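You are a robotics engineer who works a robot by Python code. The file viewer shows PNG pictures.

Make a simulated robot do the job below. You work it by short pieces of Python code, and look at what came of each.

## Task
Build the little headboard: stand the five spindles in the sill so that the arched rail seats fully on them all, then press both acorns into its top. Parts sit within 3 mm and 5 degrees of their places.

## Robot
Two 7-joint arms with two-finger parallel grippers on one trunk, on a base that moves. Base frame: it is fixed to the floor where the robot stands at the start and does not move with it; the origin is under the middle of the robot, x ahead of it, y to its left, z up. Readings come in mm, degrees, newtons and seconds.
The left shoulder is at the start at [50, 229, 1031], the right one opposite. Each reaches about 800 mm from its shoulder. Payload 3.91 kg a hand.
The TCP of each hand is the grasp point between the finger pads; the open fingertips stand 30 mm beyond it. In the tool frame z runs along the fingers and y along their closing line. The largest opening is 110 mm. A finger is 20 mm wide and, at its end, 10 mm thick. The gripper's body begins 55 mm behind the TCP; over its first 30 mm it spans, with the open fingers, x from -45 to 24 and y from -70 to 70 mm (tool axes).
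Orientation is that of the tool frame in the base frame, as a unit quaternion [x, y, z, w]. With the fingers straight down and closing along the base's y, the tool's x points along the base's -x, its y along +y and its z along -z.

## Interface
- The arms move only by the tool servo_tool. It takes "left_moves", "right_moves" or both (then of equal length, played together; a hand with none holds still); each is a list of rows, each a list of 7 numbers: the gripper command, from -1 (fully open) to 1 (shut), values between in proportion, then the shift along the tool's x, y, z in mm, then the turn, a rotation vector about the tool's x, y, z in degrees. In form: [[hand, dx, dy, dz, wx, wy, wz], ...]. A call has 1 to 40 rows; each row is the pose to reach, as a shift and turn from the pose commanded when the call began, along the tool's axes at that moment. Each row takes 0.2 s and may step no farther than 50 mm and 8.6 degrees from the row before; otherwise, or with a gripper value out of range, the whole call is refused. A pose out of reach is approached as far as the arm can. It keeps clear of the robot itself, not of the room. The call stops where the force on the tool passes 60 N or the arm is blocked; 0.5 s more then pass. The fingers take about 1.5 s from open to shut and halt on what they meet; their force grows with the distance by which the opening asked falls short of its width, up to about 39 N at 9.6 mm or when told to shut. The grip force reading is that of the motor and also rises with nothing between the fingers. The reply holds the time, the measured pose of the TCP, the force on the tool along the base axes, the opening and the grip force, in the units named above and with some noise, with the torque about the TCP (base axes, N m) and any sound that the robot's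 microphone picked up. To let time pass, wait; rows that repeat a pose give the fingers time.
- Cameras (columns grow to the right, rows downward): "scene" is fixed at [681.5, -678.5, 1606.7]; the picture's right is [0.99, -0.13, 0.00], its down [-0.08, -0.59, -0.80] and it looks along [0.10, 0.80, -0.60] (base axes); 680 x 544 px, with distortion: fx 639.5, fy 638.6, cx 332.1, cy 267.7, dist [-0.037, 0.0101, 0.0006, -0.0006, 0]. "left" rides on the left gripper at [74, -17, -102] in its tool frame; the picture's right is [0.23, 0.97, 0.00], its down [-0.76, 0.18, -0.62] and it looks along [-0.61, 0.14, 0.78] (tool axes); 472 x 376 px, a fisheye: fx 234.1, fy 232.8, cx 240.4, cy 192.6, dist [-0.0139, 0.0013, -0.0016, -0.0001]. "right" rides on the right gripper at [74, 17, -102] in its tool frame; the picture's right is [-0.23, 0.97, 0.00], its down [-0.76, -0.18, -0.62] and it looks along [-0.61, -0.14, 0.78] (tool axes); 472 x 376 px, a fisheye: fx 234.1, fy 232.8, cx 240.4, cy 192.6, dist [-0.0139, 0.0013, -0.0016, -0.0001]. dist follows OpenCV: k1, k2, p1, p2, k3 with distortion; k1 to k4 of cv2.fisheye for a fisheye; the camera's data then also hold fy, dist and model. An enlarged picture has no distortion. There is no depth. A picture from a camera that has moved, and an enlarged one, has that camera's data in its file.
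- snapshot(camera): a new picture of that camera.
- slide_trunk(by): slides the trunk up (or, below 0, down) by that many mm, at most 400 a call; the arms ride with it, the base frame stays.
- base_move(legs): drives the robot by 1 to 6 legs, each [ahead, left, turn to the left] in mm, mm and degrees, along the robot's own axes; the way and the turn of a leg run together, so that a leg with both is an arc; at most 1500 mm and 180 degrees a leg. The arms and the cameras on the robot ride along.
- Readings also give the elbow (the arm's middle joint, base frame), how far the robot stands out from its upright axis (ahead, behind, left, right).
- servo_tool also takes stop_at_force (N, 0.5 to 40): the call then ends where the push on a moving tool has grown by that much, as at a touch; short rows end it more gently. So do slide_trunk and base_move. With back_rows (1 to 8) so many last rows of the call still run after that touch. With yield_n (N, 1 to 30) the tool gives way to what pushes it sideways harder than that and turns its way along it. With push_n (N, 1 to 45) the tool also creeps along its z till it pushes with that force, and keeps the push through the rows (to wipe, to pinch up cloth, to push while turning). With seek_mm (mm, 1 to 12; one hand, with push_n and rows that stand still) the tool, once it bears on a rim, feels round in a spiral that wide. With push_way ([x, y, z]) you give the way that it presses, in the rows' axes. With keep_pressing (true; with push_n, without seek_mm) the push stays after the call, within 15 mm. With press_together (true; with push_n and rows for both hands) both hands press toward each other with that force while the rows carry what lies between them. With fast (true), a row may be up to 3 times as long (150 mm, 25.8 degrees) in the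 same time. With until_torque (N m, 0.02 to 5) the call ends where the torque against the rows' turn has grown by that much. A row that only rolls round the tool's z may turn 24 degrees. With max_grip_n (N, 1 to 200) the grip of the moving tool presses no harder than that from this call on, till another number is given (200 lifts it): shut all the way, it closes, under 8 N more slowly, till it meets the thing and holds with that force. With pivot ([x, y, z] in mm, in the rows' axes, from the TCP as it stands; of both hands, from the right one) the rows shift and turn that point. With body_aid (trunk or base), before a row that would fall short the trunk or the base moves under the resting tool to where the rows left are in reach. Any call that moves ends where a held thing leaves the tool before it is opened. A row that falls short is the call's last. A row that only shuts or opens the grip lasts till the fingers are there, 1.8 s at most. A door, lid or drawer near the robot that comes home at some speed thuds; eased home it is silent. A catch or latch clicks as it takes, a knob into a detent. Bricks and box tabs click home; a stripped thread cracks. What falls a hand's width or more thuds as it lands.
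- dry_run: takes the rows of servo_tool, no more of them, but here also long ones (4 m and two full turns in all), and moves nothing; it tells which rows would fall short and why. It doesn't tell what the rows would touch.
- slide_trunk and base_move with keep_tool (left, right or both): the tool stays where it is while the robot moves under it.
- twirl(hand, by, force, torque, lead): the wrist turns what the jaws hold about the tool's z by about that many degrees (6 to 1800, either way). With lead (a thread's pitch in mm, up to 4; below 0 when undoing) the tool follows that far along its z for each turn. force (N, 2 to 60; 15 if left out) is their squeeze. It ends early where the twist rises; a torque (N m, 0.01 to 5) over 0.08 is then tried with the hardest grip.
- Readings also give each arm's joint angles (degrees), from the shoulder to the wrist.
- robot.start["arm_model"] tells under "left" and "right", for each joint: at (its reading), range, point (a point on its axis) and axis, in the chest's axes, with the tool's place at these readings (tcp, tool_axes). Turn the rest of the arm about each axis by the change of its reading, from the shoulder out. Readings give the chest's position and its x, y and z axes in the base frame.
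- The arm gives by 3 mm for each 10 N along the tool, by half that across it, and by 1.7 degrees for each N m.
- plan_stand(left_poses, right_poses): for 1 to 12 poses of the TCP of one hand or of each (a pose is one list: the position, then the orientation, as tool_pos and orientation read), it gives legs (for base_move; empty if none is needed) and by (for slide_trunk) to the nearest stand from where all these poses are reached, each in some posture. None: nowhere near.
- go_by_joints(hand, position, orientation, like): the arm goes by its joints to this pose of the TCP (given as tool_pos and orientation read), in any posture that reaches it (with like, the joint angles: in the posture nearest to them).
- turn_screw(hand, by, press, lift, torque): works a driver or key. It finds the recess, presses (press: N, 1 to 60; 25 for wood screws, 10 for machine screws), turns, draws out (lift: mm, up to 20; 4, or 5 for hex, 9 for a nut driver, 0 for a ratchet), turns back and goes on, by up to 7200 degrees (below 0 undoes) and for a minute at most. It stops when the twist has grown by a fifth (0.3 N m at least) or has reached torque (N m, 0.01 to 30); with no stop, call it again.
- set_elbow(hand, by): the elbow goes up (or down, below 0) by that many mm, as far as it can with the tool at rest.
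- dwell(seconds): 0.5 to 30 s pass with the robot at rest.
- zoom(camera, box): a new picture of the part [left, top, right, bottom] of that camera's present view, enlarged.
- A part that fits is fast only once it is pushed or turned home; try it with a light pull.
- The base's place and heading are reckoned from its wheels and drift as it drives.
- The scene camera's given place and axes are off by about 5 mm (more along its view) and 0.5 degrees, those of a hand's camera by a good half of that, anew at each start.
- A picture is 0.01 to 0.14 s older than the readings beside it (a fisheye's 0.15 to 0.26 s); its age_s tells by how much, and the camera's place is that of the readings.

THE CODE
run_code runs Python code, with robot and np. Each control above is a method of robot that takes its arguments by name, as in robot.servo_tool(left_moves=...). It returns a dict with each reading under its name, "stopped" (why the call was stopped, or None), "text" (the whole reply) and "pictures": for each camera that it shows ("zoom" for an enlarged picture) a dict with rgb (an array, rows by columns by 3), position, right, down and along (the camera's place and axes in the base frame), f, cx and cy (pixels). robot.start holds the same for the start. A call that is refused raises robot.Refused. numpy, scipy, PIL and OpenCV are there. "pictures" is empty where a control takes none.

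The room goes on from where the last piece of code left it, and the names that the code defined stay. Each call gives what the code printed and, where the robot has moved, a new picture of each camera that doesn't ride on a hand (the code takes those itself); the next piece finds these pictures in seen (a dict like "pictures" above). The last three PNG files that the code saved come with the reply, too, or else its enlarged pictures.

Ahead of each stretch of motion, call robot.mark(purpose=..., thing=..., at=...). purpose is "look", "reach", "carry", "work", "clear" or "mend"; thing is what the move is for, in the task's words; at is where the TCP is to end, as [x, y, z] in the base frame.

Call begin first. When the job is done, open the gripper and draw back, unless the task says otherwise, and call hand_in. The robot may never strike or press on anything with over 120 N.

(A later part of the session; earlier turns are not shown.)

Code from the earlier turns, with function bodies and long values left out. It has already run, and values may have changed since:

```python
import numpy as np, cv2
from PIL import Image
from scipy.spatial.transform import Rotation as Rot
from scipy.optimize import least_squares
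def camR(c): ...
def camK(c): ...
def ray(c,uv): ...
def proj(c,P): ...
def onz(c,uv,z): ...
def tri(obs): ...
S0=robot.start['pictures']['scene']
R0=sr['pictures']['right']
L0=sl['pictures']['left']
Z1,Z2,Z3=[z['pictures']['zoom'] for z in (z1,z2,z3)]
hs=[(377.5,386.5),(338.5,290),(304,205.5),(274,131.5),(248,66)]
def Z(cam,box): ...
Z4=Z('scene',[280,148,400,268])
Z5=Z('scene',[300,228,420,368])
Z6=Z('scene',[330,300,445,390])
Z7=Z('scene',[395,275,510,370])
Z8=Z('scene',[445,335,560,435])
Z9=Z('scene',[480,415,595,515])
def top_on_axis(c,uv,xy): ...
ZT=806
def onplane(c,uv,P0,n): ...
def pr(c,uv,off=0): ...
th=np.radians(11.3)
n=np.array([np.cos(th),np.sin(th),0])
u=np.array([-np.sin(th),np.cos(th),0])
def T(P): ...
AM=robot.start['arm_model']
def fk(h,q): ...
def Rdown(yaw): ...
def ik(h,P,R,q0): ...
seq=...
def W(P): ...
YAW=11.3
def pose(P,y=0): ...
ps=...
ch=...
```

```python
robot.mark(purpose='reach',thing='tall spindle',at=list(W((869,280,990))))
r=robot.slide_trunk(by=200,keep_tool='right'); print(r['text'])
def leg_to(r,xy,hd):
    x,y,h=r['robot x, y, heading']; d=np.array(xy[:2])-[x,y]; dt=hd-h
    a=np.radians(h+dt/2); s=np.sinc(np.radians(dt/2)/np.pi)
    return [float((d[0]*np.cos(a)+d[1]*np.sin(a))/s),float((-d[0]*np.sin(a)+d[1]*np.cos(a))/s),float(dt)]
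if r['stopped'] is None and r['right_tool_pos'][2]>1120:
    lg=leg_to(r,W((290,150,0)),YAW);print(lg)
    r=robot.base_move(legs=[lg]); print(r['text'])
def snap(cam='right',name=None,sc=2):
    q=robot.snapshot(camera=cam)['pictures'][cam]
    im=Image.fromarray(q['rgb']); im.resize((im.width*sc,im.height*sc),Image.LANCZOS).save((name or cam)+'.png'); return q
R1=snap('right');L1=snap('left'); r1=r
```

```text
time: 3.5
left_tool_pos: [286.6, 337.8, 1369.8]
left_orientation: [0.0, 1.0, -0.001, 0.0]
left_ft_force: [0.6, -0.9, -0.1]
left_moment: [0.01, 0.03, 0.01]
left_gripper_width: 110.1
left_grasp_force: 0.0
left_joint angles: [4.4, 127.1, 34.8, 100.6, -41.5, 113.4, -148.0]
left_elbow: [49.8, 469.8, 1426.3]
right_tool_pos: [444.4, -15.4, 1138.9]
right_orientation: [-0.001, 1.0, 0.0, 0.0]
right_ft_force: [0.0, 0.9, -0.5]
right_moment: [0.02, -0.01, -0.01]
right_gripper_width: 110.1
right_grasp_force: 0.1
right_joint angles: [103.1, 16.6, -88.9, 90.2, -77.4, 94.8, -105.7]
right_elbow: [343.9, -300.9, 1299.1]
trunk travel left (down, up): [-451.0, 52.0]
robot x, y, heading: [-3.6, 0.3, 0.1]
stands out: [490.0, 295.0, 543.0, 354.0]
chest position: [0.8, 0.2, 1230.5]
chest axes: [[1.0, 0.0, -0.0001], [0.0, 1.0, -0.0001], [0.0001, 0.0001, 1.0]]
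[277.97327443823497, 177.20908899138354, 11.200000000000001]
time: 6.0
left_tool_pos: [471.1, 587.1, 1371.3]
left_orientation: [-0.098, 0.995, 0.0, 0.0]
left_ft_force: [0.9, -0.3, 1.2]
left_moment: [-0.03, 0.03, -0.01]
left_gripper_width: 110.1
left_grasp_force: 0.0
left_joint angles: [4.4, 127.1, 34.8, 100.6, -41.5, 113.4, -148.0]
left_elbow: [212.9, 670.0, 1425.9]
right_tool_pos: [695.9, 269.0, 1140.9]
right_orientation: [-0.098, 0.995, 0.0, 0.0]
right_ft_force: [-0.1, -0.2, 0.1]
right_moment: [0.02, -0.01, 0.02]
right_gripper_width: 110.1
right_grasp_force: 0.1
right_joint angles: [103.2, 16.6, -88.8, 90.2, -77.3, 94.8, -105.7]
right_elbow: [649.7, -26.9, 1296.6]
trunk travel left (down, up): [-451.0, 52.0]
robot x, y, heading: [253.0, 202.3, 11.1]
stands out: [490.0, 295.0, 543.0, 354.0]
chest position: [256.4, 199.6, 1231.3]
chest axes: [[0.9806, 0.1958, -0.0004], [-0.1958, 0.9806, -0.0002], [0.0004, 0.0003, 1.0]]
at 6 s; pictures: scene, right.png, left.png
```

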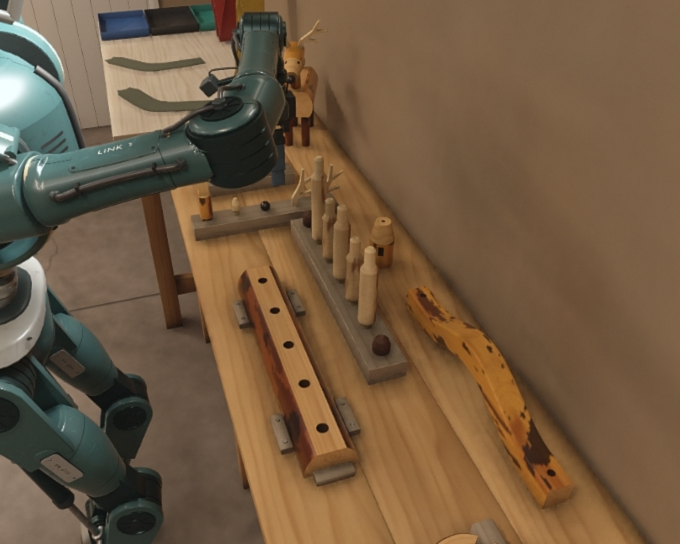

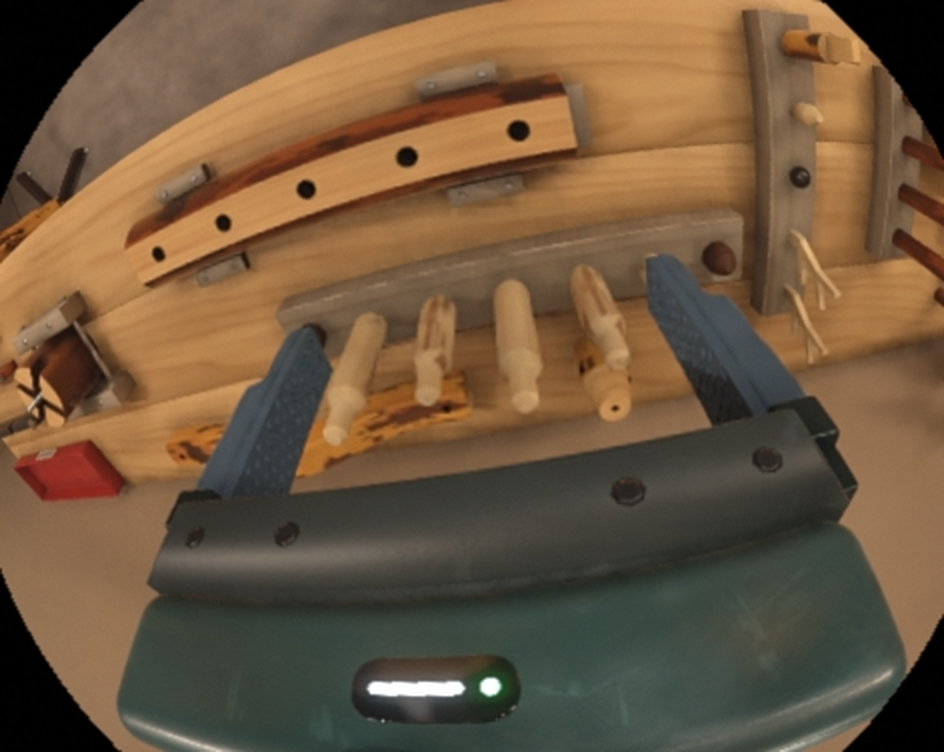

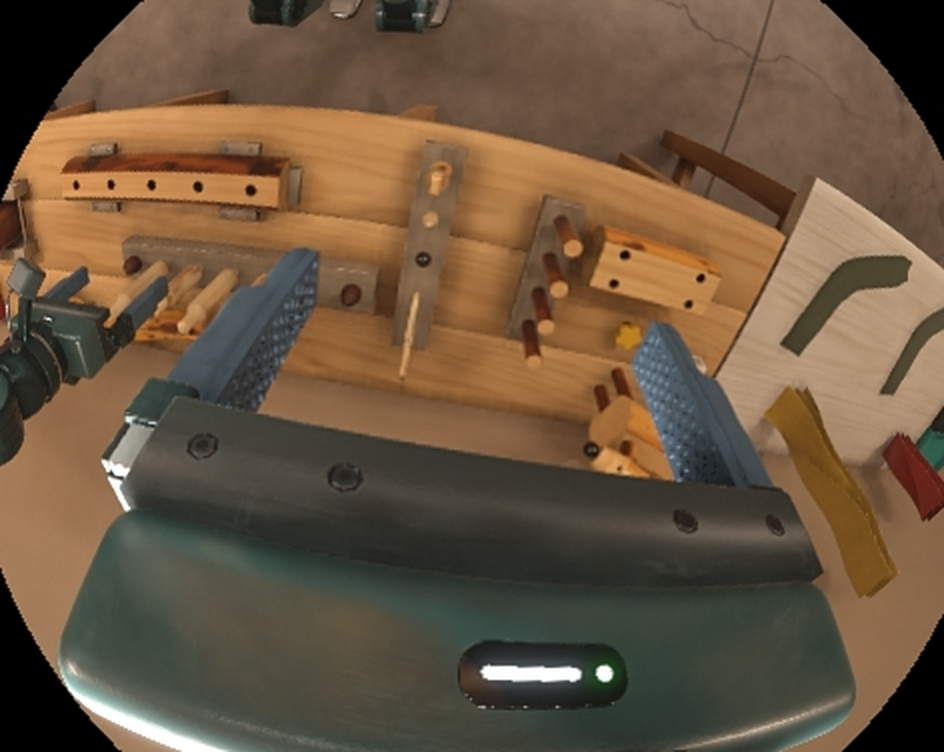

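```python
def zoom_at(cam,c,P,half=40):
    uv=proj(c,P) if len(P)==3 else np.array(P); H,Wd=c['rgb'].shape[:2]
    x=int(np.clip(uv[0],half,Wd-half)); y=int(np.clip(uv[1],half,H-half))
    return Z(cam,[x-half,y-half,x+half,y+half])
def blob(z,P,rad=9):
    uv=proj(z,P); g=cv2.GaussianBlur(z['rgb'][...,0].astype(np.float32),(0,0),1)
    rp=max(np.linalg.norm(proj(z,P+rad*n)-uv),np.linalg.norm(proj(z,P+rad*u)-uv))
    yy,xx=np.mgrid[:g.shape[0],:g.shape[1]]; m=np.hypot(xx-uv[0],yy-uv[1])<2.5*rp
    if m.sum()<10: return None
    lo,hi=np.percentile(g[m],3),np.percentile(g[m],80)
    b=(g<lo+0.5*(hi-lo)).astype(np.uint8)
    cs,_=cv2.findContours(b,cv2.RETR_LIST,cv2.CHAIN_APPROX_NONE); best=None
    for cc in cs:
        if len(cc)<20: continue
        e=cv2.fitEllipse(cc); d=np.linalg.norm(np.array(e[0])-uv)
        fill=cv2.contourArea(cc)/(np.pi*e[1][0]*e[1][1]/4+1e-9)
        if d<2*rp and 0.5*rp<e[1][1]/2<1.7*rp and 0.93<fill<1.05 and (best is None or d<best[0]): best=(d,e,cc[:,0,:].astype(float))
    if best is None: return None
    d=ray(z,best[2]); pts=z['position']+d*((P[2]-z['position'][2])/d[:,2])[:,None]
    A_=np.c_[2*pts[:,:2],np.ones(len(pts))]; s=np.linalg.lstsq(A_,(pts[:,:2]**2).sum(1),rcond=None)[0]
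    C_=np.r_[s[:2],P[2]]; rr=np.sqrt(s[2]+s[0]**2+s[1]**2)
    return proj(z,C_),C_,rr,np.std(np.linalg.norm(pts[:,:2]-s[:2],axis=1))
HO=[W((719,uu,850)) for uu in (-208.4,-114.3,-20,74.2,168.6)]
OBS=[]  # (view name, point name, cam dict, uv)
def meas_holes(cam,c,view,idx=range(5),half=35):
    for i in idx:
        uv=proj(c,HO[i])
        if not(5<uv[0]<c['rgb'].shape[1]-5 and 5<uv[1]<c['rgb'].shape[0]-5): print(view,i,'out');continue
        try: z=zoom_at(cam,c,HO[i],half)
        except robot.Refused as e: print(e);continue
        b=blob(z,HO[i])
        if b is None: print(view,i,'none');continue
        print(view,i,T(b[1]),round(b[2],2),round(b[3],2)); OBS.append((view,'H%d'%i,z,b[0]))
meas_holes('scene',S0,'S',half=45);meas_holes('right',R1,'R1');meas_holes('left',L1,'L1')
Fa=Z('right',[115,150,195,230]);Fb=Z('right',[300,110,380,190]);Ra=Z('right',[150,110,330,240])
print(R1['position'],R1['right'].tolist(),R1['along'].tolist())
```

```text
S 0 [ 719.02 -208.68  850.  ] 9.34 0.08
S 1 [ 719.17 -114.53  850.  ] 9.34 0.09
S 2 [719.3  -20.21 850.  ] 9.31 0.1
S 3 [719.47  74.18 850.  ] 9.29 0.11
S 4 [719.67 168.68 850.  ] 9.27 0.12
R1 0 [ 715.45 -214.14  850.  ] 9.2 0.17
R1 1 [ 715.11 -119.23  850.  ] 9.24 0.13
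R1 2 [714.85 -24.56 850.  ] 9.32 0.09
R1 3 [714.55  69.76 850.  ] 9.31 0.08
R1 4 [714.31 163.7  850.  ] 9.3 0.08
L1 0 [ 713.17 -200.84  850.  ] 8.08 0.56
L1 1 [ 712.26 -107.26  850.  ] 8.24 0.5
L1 2 [711.66 -13.52 850.  ] 8.86 0.29
L1 3 [710.7   80.14 850.  ] 8.9 0.22
L1 4 [710.02 174.07 850.  ] 9.0 0.16
[ 619.3  271.5 1241.2] [0.033, 0.9995, -0.0001] [0.6225, -0.0207, -0.7823]
at 6 s; pictures: 044_zoom.png, 045_zoom.png, 046_zoom.png
```

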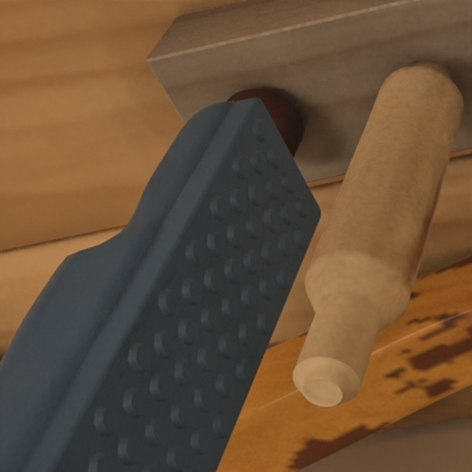

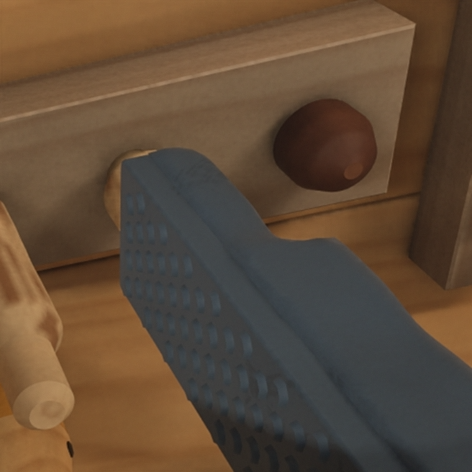

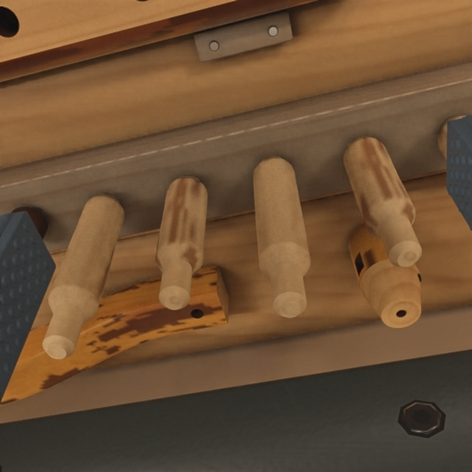

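```python
def toolR(r,h='right'): return Rot.from_quat(r[h+'_orientation']).as_matrix()
print(toolR(robot.start).T@camR(R0)*100); print(toolR(r1).T@camR(R1)*100)
# nominal mount: looks at a point on the tool axis
al=np.array([-0.6073,-0.1408,0.782]);al/=np.linalg.norm(al); rt=np.array([al[1],-al[0],0]);rt/=np.linalg.norm(rt); dn=np.cross(al,rt); MR=np.stack([rt,dn,al],1); MP=np.array([74,17,-102.]); print(MR*100)
def intool(z,p=MP,R=MR):
    c=dict(z);c['position']=np.array(p);c['right'],c['down'],c['along']=R.T;return c
fp=[(Fa,(259,98),(10,-55,30)),(Fa,(321.5,212),(-10,-55,30)),(Fb,(121.5,161),(10,55,30)),(Fb,(121,287),(-10,55,30))]
for z,uv,P in fp: print(P,onz(intool(z),uv,30),proj(intool(z),P),uv)
tops={'s5':((478,453),(57,349)),'s4':((409,409),(173,299)),'s3':((349,262),(290,307)),'s2':((295,232),(408,257))}
for k,(a,b) in tops.items():
    P,e=tri([(Z4,a),(Ra,b)]);print(k,T(P),e,T(onz(Ra,b,{'s5':1007,'s3':1007,'s4':980,'s2':980}[k])))
print('knee',T(tri([(L1,(402/2,20/2)),(seen['scene'],(133,412))])[0]))
print('hip',T(onplane(seen['scene'],(47,290),W((0,150,0)),u)),'chest',T(onplane(seen['scene'],(85,125),W((0,150,0)),u)),'thigh',T(onplane(seen['scene'],(80,335),W((0,260,0)),u)),T(onplane(seen['scene'],(150,410),W((0,260,0)),u)))
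print('wall',T(onz(Ra,(200,345),806)),T(onz(Ra,(460,298),806)),T(onz(Ra,(30,378),806)),'railhole',T(onz(Ra,(197,314),847)))
```

```text
[[-22.89 -76.13 -60.66]
 [ 97.34 -17.9  -14.28]
 [  0.01 -62.32  78.2 ]]
[[-22.74 -76.18 -60.65]
 [ 97.39 -17.79 -14.17]
 [  0.01 -62.29  78.23]]
[[-22.59 -76.17 -60.73]
 [ 97.42 -17.66 -14.08]
 [  0.   -62.34  78.19]]
(10, -55, 30) [  9.74 -57.53  30.  ] [275.81  92.6 ] (259, 98)
(-10, -55, 30) [ -9.52 -57.44  30.  ] [338.87 211.51] (321.5, 212)
(10, 55, 30) [ 9.77 55.42 30.  ] [118.28 160.1 ] (121.5, 161)
(-10, 55, 30) [-9.69 55.44 30.  ] [117.9  289.43] (121, 287)
s5 [ 864.95  -11.05 1011.32] [2.4, 2.4] [ 865.54  -13.28 1007.  ]
s4 [864.33  58.19 985.88] [2.9, 2.9] [865.24  56.45 980.  ]
s3 [ 864.57  128.04 1011.17] [2.8, 2.8] [ 864.57  127.46 1007.  ]
s2 [865.32 198.24 985.42] [2.9, 2.9] [865.89 198.58 980.  ]
knee [412.58 281.85 456.21]
hip [346.86 150.   935.62] chest [ 470.26  150.   1216.32] thigh [356.84 260.   733.62] [451.7  260.   472.85]
wall [1071.64    6.74  806.  ] [1067.4   284.06  806.  ] [1078.34 -199.68  806.  ] railhole [992.51  28.06 847.  ]
at 6 s; pictures: none, as the robot has not moved
```

```python
def rows_from(P0,R0_,poses,grip):
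    out=[]
    for i,(P,R) in enumerate(poses):
        g=grip[i] if hasattr(grip,'__len__') else grip
        out.append([float(g)]+[float(x) for x in R0_.T@(np.array(P)-P0)]+[float(x) for x in Rot.from_matrix(R0_.T@R).as_rotvec(degrees=True)])
    return out
sh=np.array([110,45,0])
ps=[((865,270,1090),0),((865,270,990),0),((715,-24,1060),0),((715,-24,1000),0),((715,70,1030),0),((715,164,1000),0),((715,164,945),0),((715,-213,945),0),((850,-200,1045),-45),((993,-181,885),-90),((715,-24,1110),-90),((715,-24,1040),-90),((865,100,1100),0),((865,341,870),0),((715,184,1060),0),((865,-80,870),0),((715,-232,1060),0)]
rows=rows_from(np.array(r['right_tool_pos']),toolR(r),[(W(np.array(P)-sh),Rdown(YAW+y)) for P,y in ps],-1)
print(robot.dry_run(right_moves=rows)['text'])
```

```text
every row is in reach
at 6 s; pictures: scene
```

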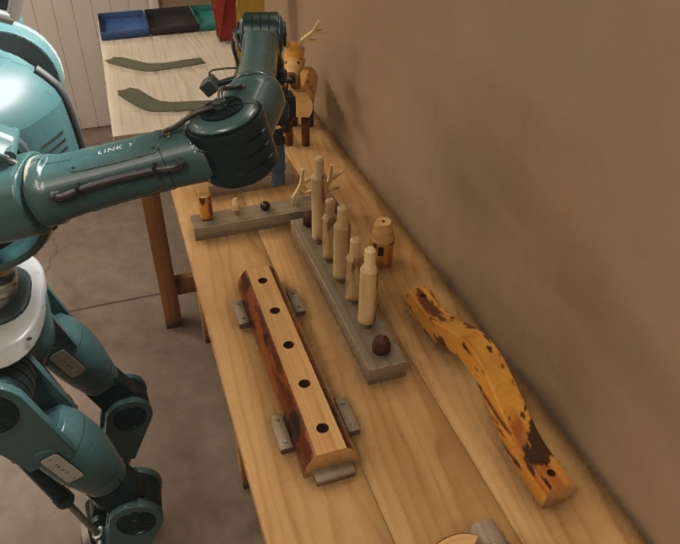

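```python
r=robot.base_move(legs=[[110,45,0]]); print(r['text']); r2=r
R2=snap('right');L2=snap('left')
print(T(r['right_tool_pos']),T(R2['position']),T(R2['position']-r['right_tool_pos']),T(L2['position']-r['left_tool_pos']))
```

```text
time: 10.7
left_tool_pos: [534.9, 629.3, 1370.4]
left_orientation: [-0.098, 0.995, 0.0, 0.0]
left_ft_force: [0.7, 0.2, -0.6]
left_moment: [-0.02, 0.0, 0.0]
left_gripper_width: 110.1
left_grasp_force: 0.1
left_joint angles: [4.4, 127.1, 34.8, 100.6, -41.5, 113.4, -148.0]
left_elbow: [281.4, 712.4, 1428.3]
right_tool_pos: [759.5, 313.2, 1140.7]
right_orientation: [-0.098, 0.995, 0.0, 0.0]
right_ft_force: [0.9, 0.1, -0.2]
right_moment: [0.0, 0.01, -0.03]
right_gripper_width: 110.1
right_grasp_force: 0.0
right_joint angles: [103.2, 16.6, -88.8, 90.2, -77.3, 94.9, -105.7]
right_elbow: [718.7, 14.2, 1302.2]
trunk travel left (down, up): [-451.0, 52.0]
robot x, y, heading: [318.2, 242.4, 11.4]
stands out: [490.0, 295.0, 543.0, 354.0]
chest position: [320.6, 241.6, 1231.7]
chest axes: [[0.9806, 0.1961, 0.0], [-0.1961, 0.9806, 0.0], [0.0, 0.0, 1.0]]
stops so far: 1
stopped in leg 1: the robot was blocked (the scanner: something stands in the base's way); the commanded pose is now the measured one
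[ 806.15  158.31 1140.7 ] [ 731.84  173.26 1241.3 ] [-74.31  14.95 100.6 ] [-73.95 -17.45 102.2 ]
at 11 s; pictures: scene, right.png, left.png
```

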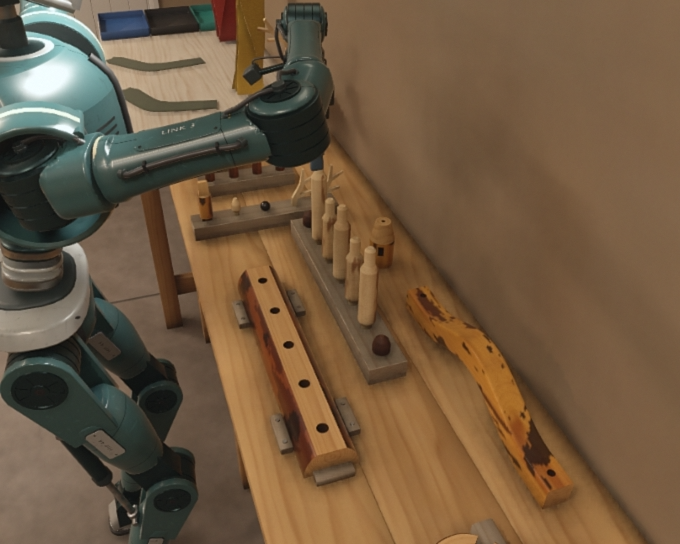

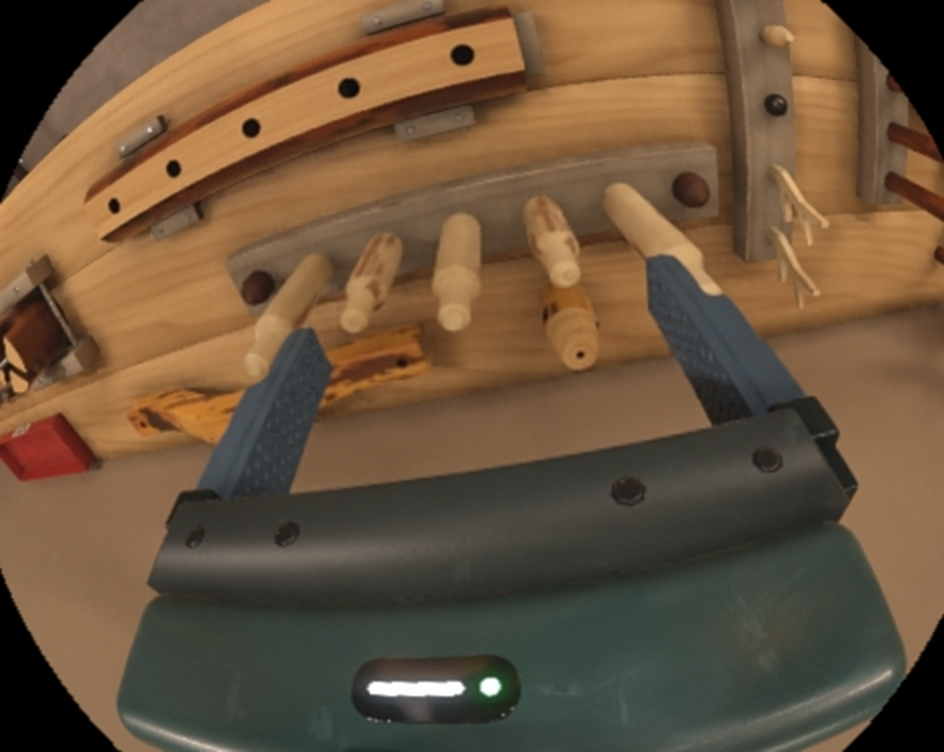

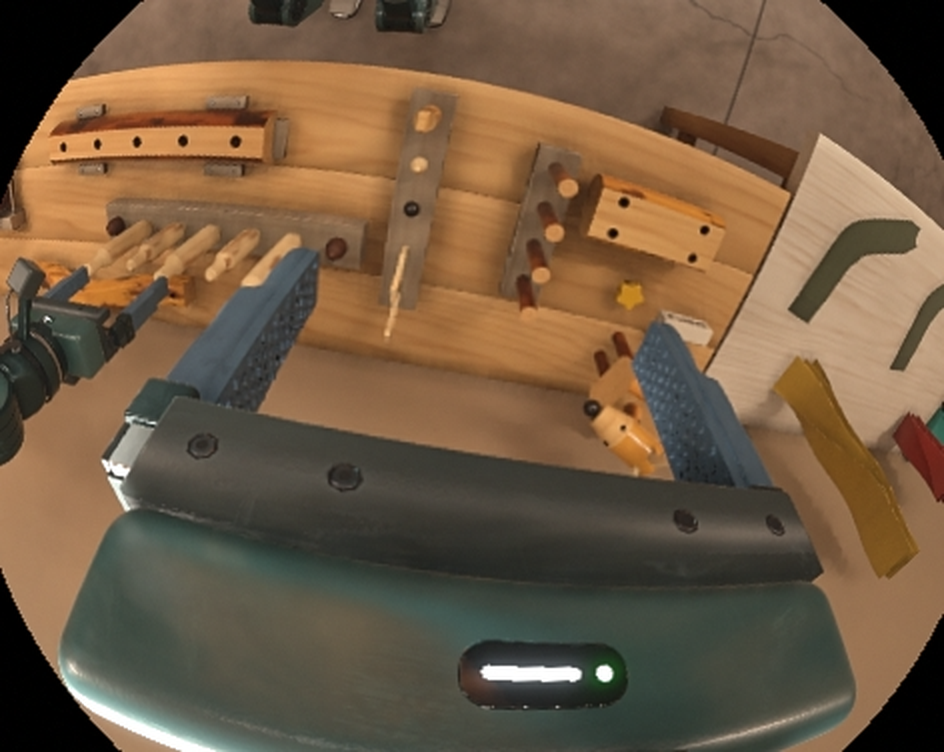

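```python
def dry(ps,sh=(0,0,0)):
    rows=rows_from(np.array(r['right_tool_pos']),toolR(r),[(W(np.array(P)-np.array(sh)),Rdown(YAW+y)) for P,y in ps],-1)
    print(robot.dry_run(right_moves=rows)['text'])
dry(ps); print('--'); dry(ps[:10]); print('--'); dry(ps,(0,0,-70)); print('--'); dry(ps,(0,0,-120))
meas_holes('right',R2,'R2')
Rb=Z('right',[105,85,255,205]); Rc=Z('right',[250,70,370,190])
```

```text
right hand would fall short: row 10, 14 (row 10: the arm is stretched; short by 5.0 mm and 1.0 degrees; another posture of the arm reaches the last pose; with body_aid the robot looks for a place from which the rows are in reach)
--
right hand would fall short: row 10 (row 10: the arm is stretched; short by 5.0 mm and 1.0 degrees; the last pose is in reach with the trunk moved by -50.0 mm; with body_aid the robot looks for a place from which the rows are in reach)
--
right hand would fall short: row 14 (row 14: joint 2 at its end (1 is at the shoulder); short by 22.0 mm and 0.0 degrees; another posture of the arm reaches the last pose; with body_aid the robot looks for a place from which the rows are in reach)
--
right hand would fall short: row 14 (row 14: joint 2 at its end (1 is at the shoulder); short by 15.0 mm and 0.0 degrees; another posture of the arm reaches the last pose; with body_aid the robot looks for a place from which the rows are in reach)
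R2 0 [ 713.44 -214.6   850.  ] 9.08 0.2
R2 1 [ 713.04 -119.54  850.  ] 9.16 0.13
R2 2 [712.75 -24.87 850.  ] 9.27 0.11
R2 3 [712.43  69.68 850.  ] 9.29 0.09
R2 4 [712.17 163.89 850.  ] 9.32 0.1
at 11 s; pictures: scene, 061_zoom.png, 062_zoom.png, 063_zoom.png
```

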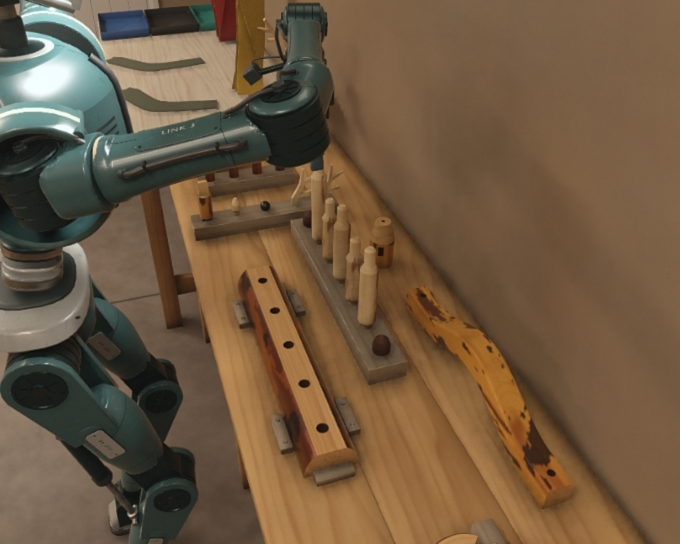

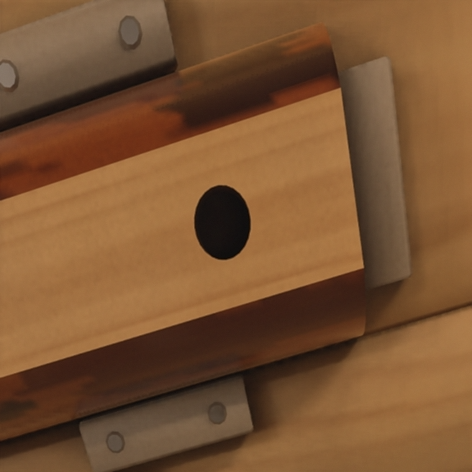

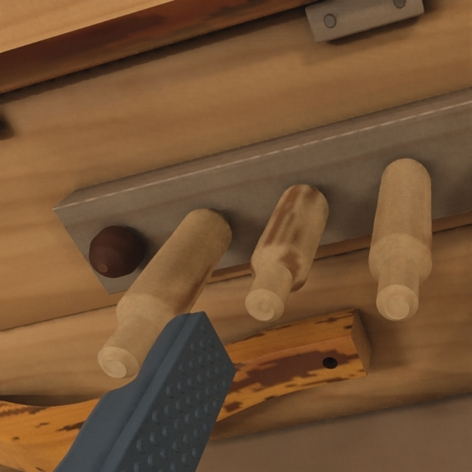

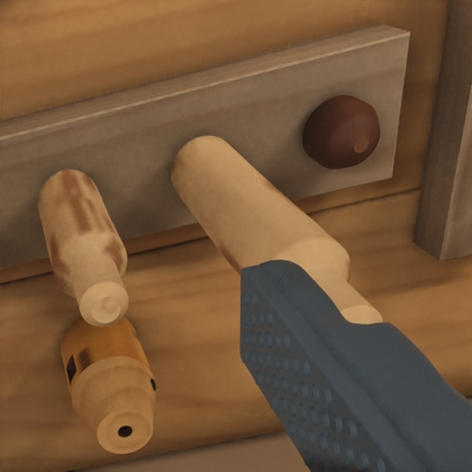

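```python
from scipy.interpolate import PchipInterpolator
from scipy.spatial.transform import Slerp
def gcmd(w): return float(np.clip(1-2*w/110.,-1,1))
LOG=[]
CMD={'P':None,'R':None}
def log(r,c,name):
    LOG.append((name,r,c)); Rt=camR(c)@MR.T
    print(name,'t',r['time'],'tcp',T(r['right_tool_pos']),'camtcp',T(c['position']-Rt@MP),'cmd',T(CMD['P']),'rot',T(Rot.from_matrix(Rt@CMD['R'].T).as_rotvec(degrees=True)),'F',T(r['right_ft_force']),'w',r['right_gripper_width'],r['right_grasp_force'],'stop',r['stopped'])
def smooth_path(pts,rad=40):
    pts=[np.array(p,float) for p in pts]; out=[pts[0]]
    for i in range(1,len(pts)-1):
        a,b,c=pts[i-1],pts[i],pts[i+1]; rr=rad[i-1] if hasattr(rad,'__len__') else rad
        la,lc=np.linalg.norm(a-b),np.linalg.norm(c-b)
        p0=b+(a-b)/la*min(rr,la*(.95 if i==1 else .5)); p2=b+(c-b)/lc*min(rr,lc*(.95 if i==len(pts)-2 else .5))
        for t in np.linspace(0,1,12): out.append((1-t)**2*p0+2*t*(1-t)*b+t*t*p2)
    out.append(pts[-1]); out=np.array(out); s=np.r_[0,np.cumsum(np.linalg.norm(np.diff(out,axis=0),axis=1)+1e-9)]
    return out,s
def plan(way,R=None,g0=None,g1=None,v=36,rad=40,rwin=(0,1),gwin=(0,1),C=None,wmax=7.5):
    C=C or CMD
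    P0,R0_=C['P'],C['R']; R=R0_ if R is None else R
    out,s=smooth_path([P0]+[W(p) for p in way],rad); L=s[-1]
    sl_=Slerp([0,1],Rot.from_matrix([R0_,R])); g1=g0 if g1 is None else g1
    for N in range(2,41):
        k=np.arange(N)+.5; vv=np.minimum(1,np.minimum(k,N-k)/2.0); f=np.cumsum(vv)/vv.sum()
        fr=np.clip((f-rwin[0])/(rwin[1]-rwin[0]),0,1)
        ang=np.degrees(Rot.from_matrix(R0_.T@R).magnitude())
        if np.diff(np.r_[0,f]).max()*L<=v and np.diff(np.r_[0,fr]).max()*ang<=wmax and f[0]*L<=v/3: break
    poses=[(np.array([np.interp(x*L,s,out[:,j]) for j in range(3)]),sl_(y).as_matrix()) for x,y in zip(f,fr)]
    fg=np.clip(((np.arange(N)+1)/N-gwin[0])/(gwin[1]-gwin[0]),0,1)
    return rows_from(P0,R0_,poses,g0+(g1-g0)*fg),poses[-1]
def go(way,R=None,g0=None,g1=None,v=36,rad=40,rwin=(0,1),gwin=(0,1),**kw):
    global r
    rows,(P,Rr)=plan(way,R,g0,g1,v,rad,rwin,gwin)
    r=robot.servo_tool(right_moves=rows,**kw)
    if r['stopped']: CMD['P']=np.array(r['right_tool_pos']);CMD['R']=toolR(r); print('STOP',r['stopped'])
    else: CMD['P'],CMD['R']=P,Rr
    return r
for k,z,uv,zz in [('s5',Rb,(115,369),1010),('s4',Rb,(263,310),984),('s3',Rb,(397,307),1010),('s2',Rc,(107,308),984),('a0',Rb,(102,257),870),('a1',Rc,(361,146),870)]: print(k,T(onz(z,uv,zz)))
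print('a1',T(tri([(Rc,(361,146)),(Fb,(352,171))])[0]),'a0',T(tri([(Rb,(102,257)),(Z6,(307,218))])[0]))
CMD['P']=R2['position']-Rdown(YAW)@MP; CMD['R']=Rdown(YAW)
go([(863,268.5,1088)],g0=-1,g1=gcmd(54))
print(r['text'])
R3=snap('right'); log(r,R3,'R3')
Rd=Z('right',[170,110,310,250])
```

```text
s5 [ 863.57  -13.29 1010.  ]
s4 [862.45  57.2  984.  ]
s3 [ 861.43  127.58 1010.  ]
s2 [861.06 197.75 984.  ]
a0 [857.08 -83.35 870.  ]
a1 [861.92 338.18 870.  ]
a1 [857.42 331.31 883.43] a0 [860.29 -79.74 877.72]
time: 12.3
left_tool_pos: [534.8, 629.3, 1370.4]
left_orientation: [-0.098, 0.995, 0.0, 0.0]
left_ft_force: [0.1, 0.9, -0.4]
left_moment: [-0.02, 0.0, -0.03]
left_gripper_width: 110.1
left_grasp_force: 0.1
left_joint angles: [4.4, 127.1, 34.8, 100.6, -41.5, 113.4, -148.0]
left_elbow: [281.4, 712.4, 1428.3]
right_tool_pos: [793.6, 434.4, 1089.1]
right_orientation: [-0.099, 0.995, 0.0, -0.003]
right_ft_force: [0.2, 0.2, 0.4]
right_moment: [0.0, 0.02, 0.01]
right_gripper_width: 53.8
right_grasp_force: 0.0
right_joint angles: [97.2, -8.2, -92.1, 55.4, -82.0, 91.5, -116.4]
right_elbow: [699.7, 149.6, 1268.9]
right joints allow a turn about the tool's z of: [290.0, -50.0]
trunk travel left (down, up): [-451.0, 52.0]
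robot x, y, heading: [318.2, 242.4, 11.4]
stands out: [548.0, 295.0, 543.0, 295.0]
chest position: [320.6, 241.7, 1231.7]
chest axes: [[0.9806, 0.1961, 0.0], [-0.1961, 0.9806, 0.0], [0.0, 0.0, 1.0]]
stops so far: 1
R3 t 12.3 tcp [ 863.33  270.48 1089.1 ] camtcp [ 861.69  270.13 1088.3 ] cmd [ 863.   268.5 1088. ] rot [ 0.08  0.29 -0.02] F [0.24 0.16 0.4 ] w 53.8 0.0 stop None
at 12 s; pictures: scene, right.png
```

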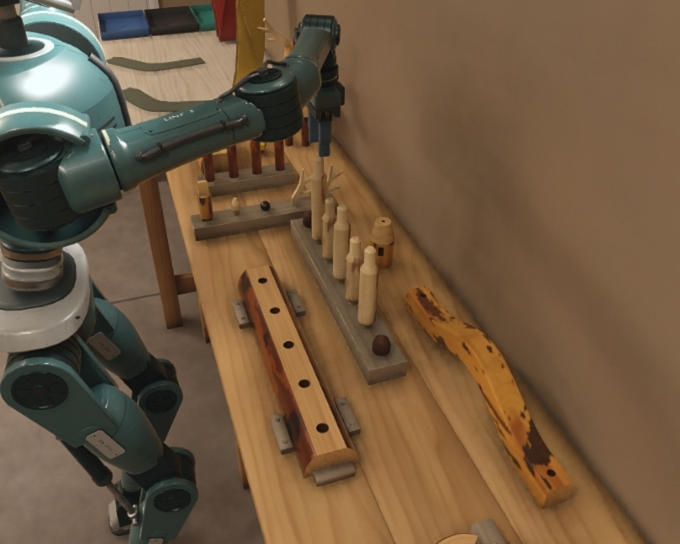

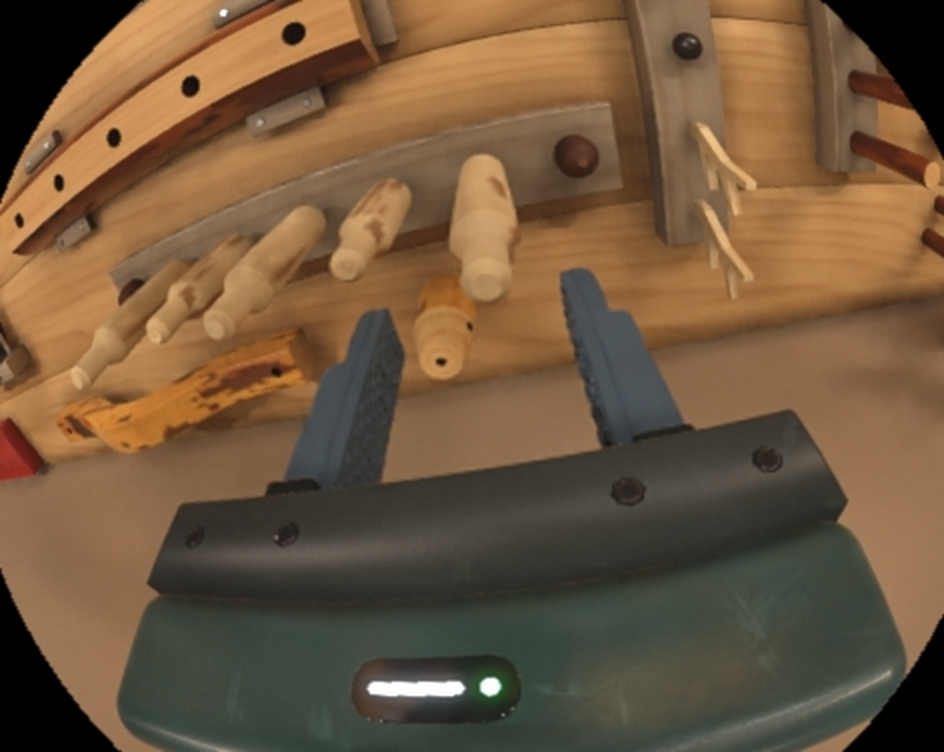

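```python
meas_holes('right',R3,'R3',idx=[1,2,3,4],half=30)
Re=Z('right',[25,100,145,220])
Rf=Z('right',[240,10,360,130])
Rg=Z('right',[120,110,260,210])
def save(z,name,sc=2):
    im=Image.fromarray(z['rgb']); im.resize((int(im.width*sc),int(im.height*sc)),Image.LANCZOS).save(name+'.png')
save(Rd,'a');save(Re,'b');save(Rf,'c')
```

```text
R3 1 [ 714.13 -113.5   850.  ] 8.72 0.32
R3 2 [713.88 -18.77 850.  ] 8.85 0.26
R3 3 [713.57  75.73 850.  ] 9.26 0.11
R3 4 [713.2  169.92 850.  ] 9.31 0.09
at 12 s; pictures: a.png, b.png, c.png
```

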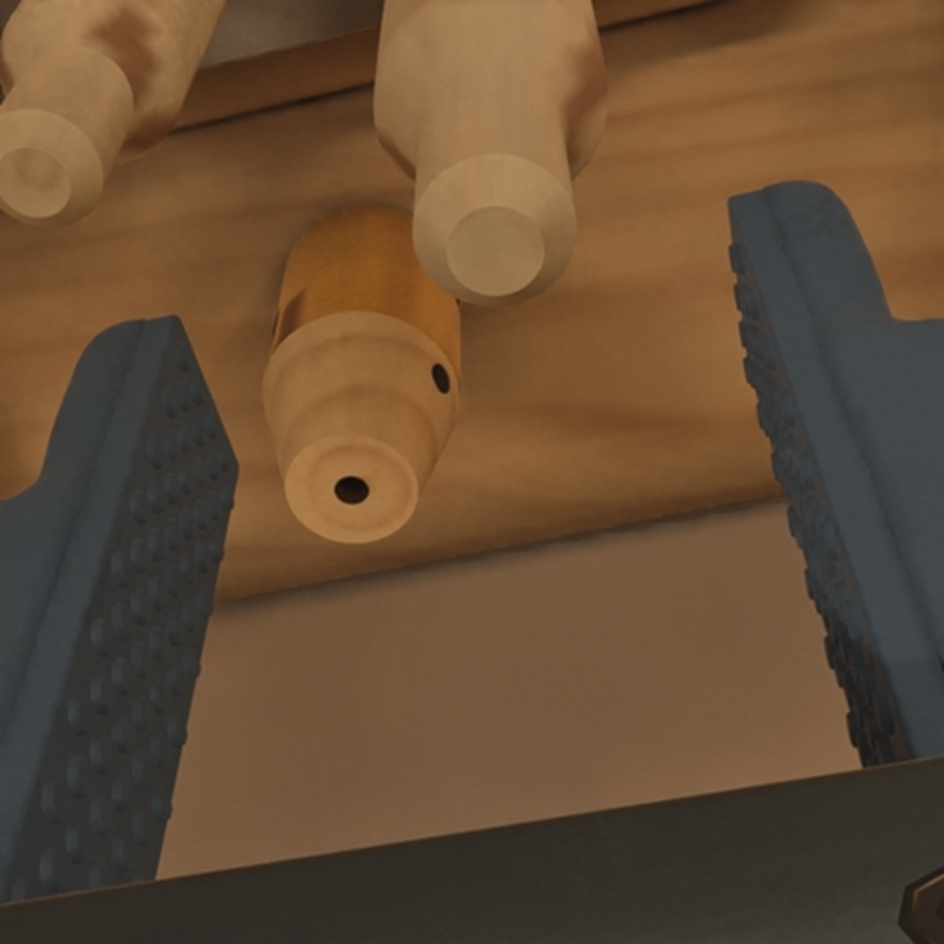

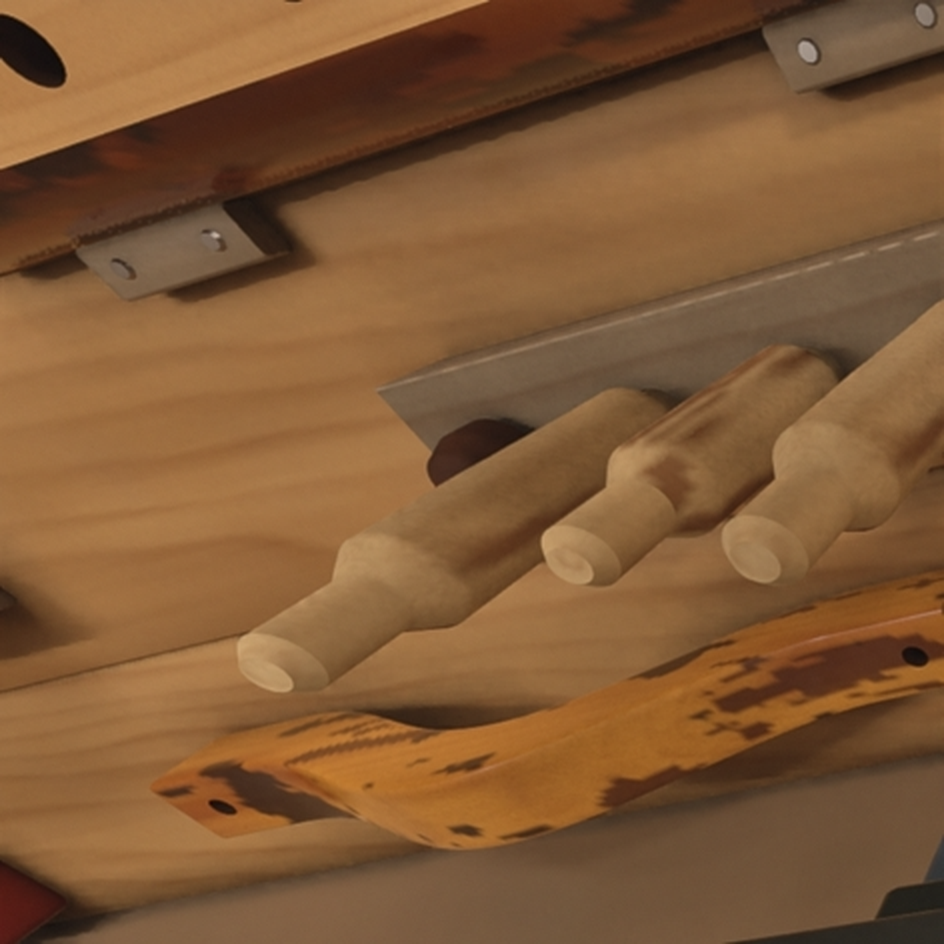

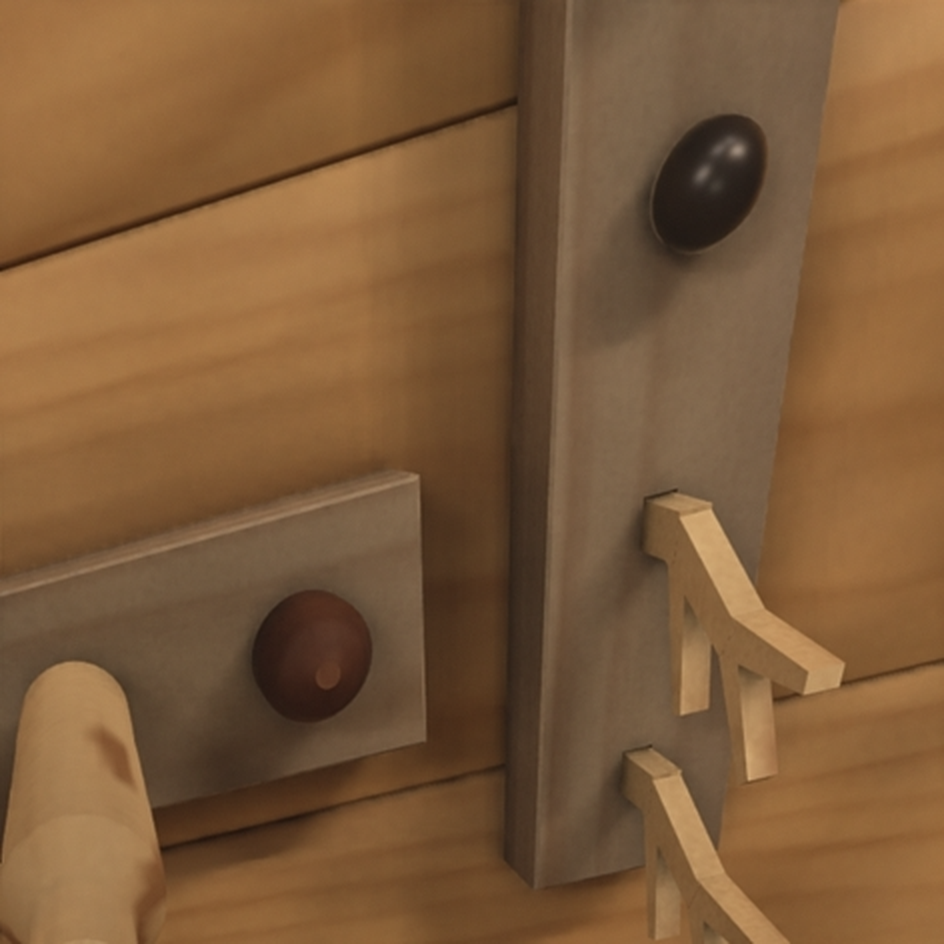

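```python
print(R3['age_s'],Rd['age_s'],Re['age_s'],R3['position'],Re['position'])
r=robot.dwell(seconds=0.5)
R4=robot.snapshot(camera='right')['pictures']['right']; log(r,R4,'R4'); print(R4['age_s'],r['right_joint angles'])
meas_holes('right',R4,'R4',idx=[1,2,3,4],half=30)
Rd2=Z('right',[170,110,310,250])
print(np.abs(Rd2['rgb'].astype(float)-Rd['rgb']).mean())
Zs=Z('scene',[275,85,385,195])
save(Rd2,'a');save(Zs,'b',1.5)
```

```text
0.222 0.222 0.222 [ 716.7  435.9 1190.7] [ 716.7  435.9 1190.7]
R4 t 12.8 tcp [ 863.32  270.38 1089.1 ] camtcp [ 861.76  270.11 1088.43] cmd [ 863.   268.5 1088. ] rot [ 0.12  0.19 -0.03] F [0.37 0.33 0.8 ] w 53.8 0.1 stop None
0.231 [97.3, -8.2, -92.1, 55.6, -82.1, 91.4, -116.3]
R4 1 [ 712.25 -118.59  850.  ] 8.81 0.32
R4 2 [711.97 -23.18 850.  ] 8.89 0.28
R4 3 [711.89  71.99 850.  ] 9.31 0.11
R4 4 [711.57 166.69 850.  ] 9.36 0.08
4.262553265345208
at 13 s; pictures: scene, a.png, b.png
```

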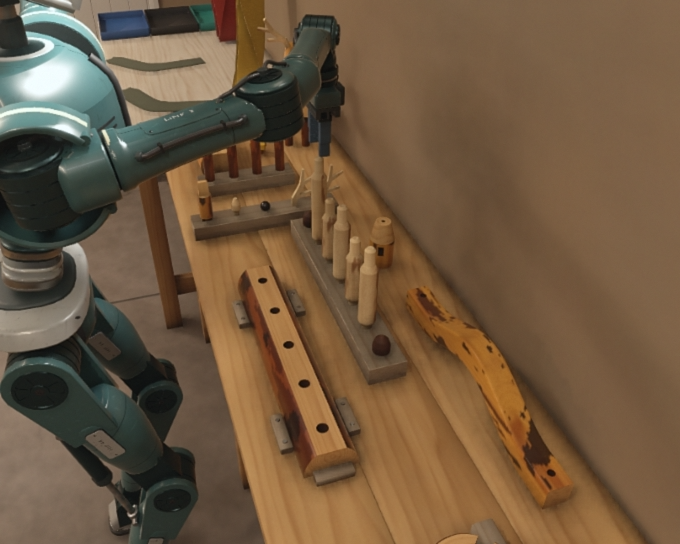

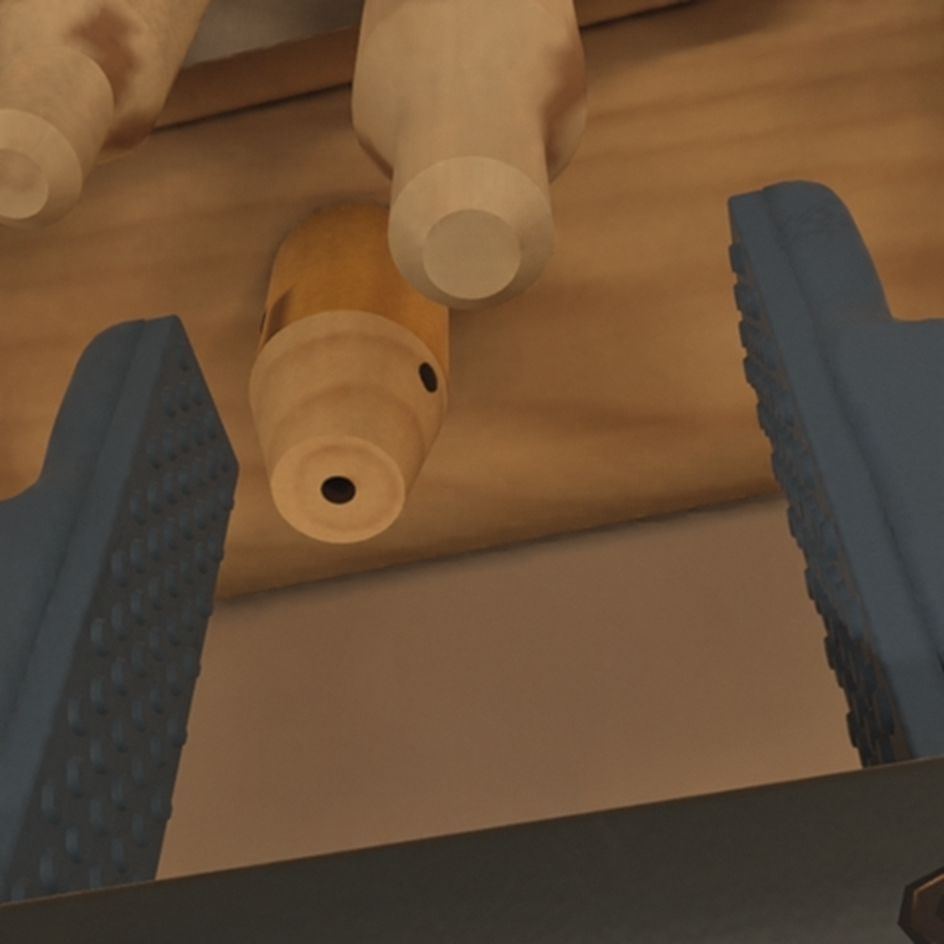

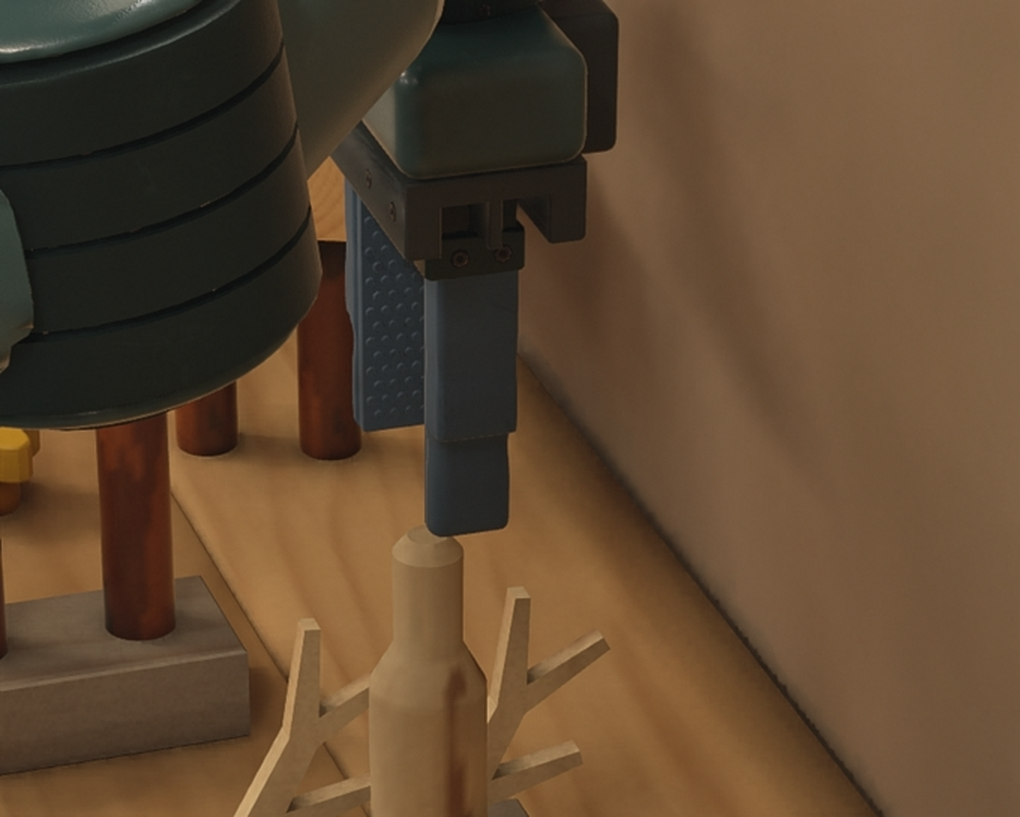

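```python
Re=Z('right',[25,100,145,220])
Rf=Z('right',[240,10,360,130])
Rg=Z('right',[130,65,270,205])
save(Rg,'a');save(Re,'b');save(Rf,'c')
```

```text
at 13 s; pictures: a.png, b.png, c.png
```

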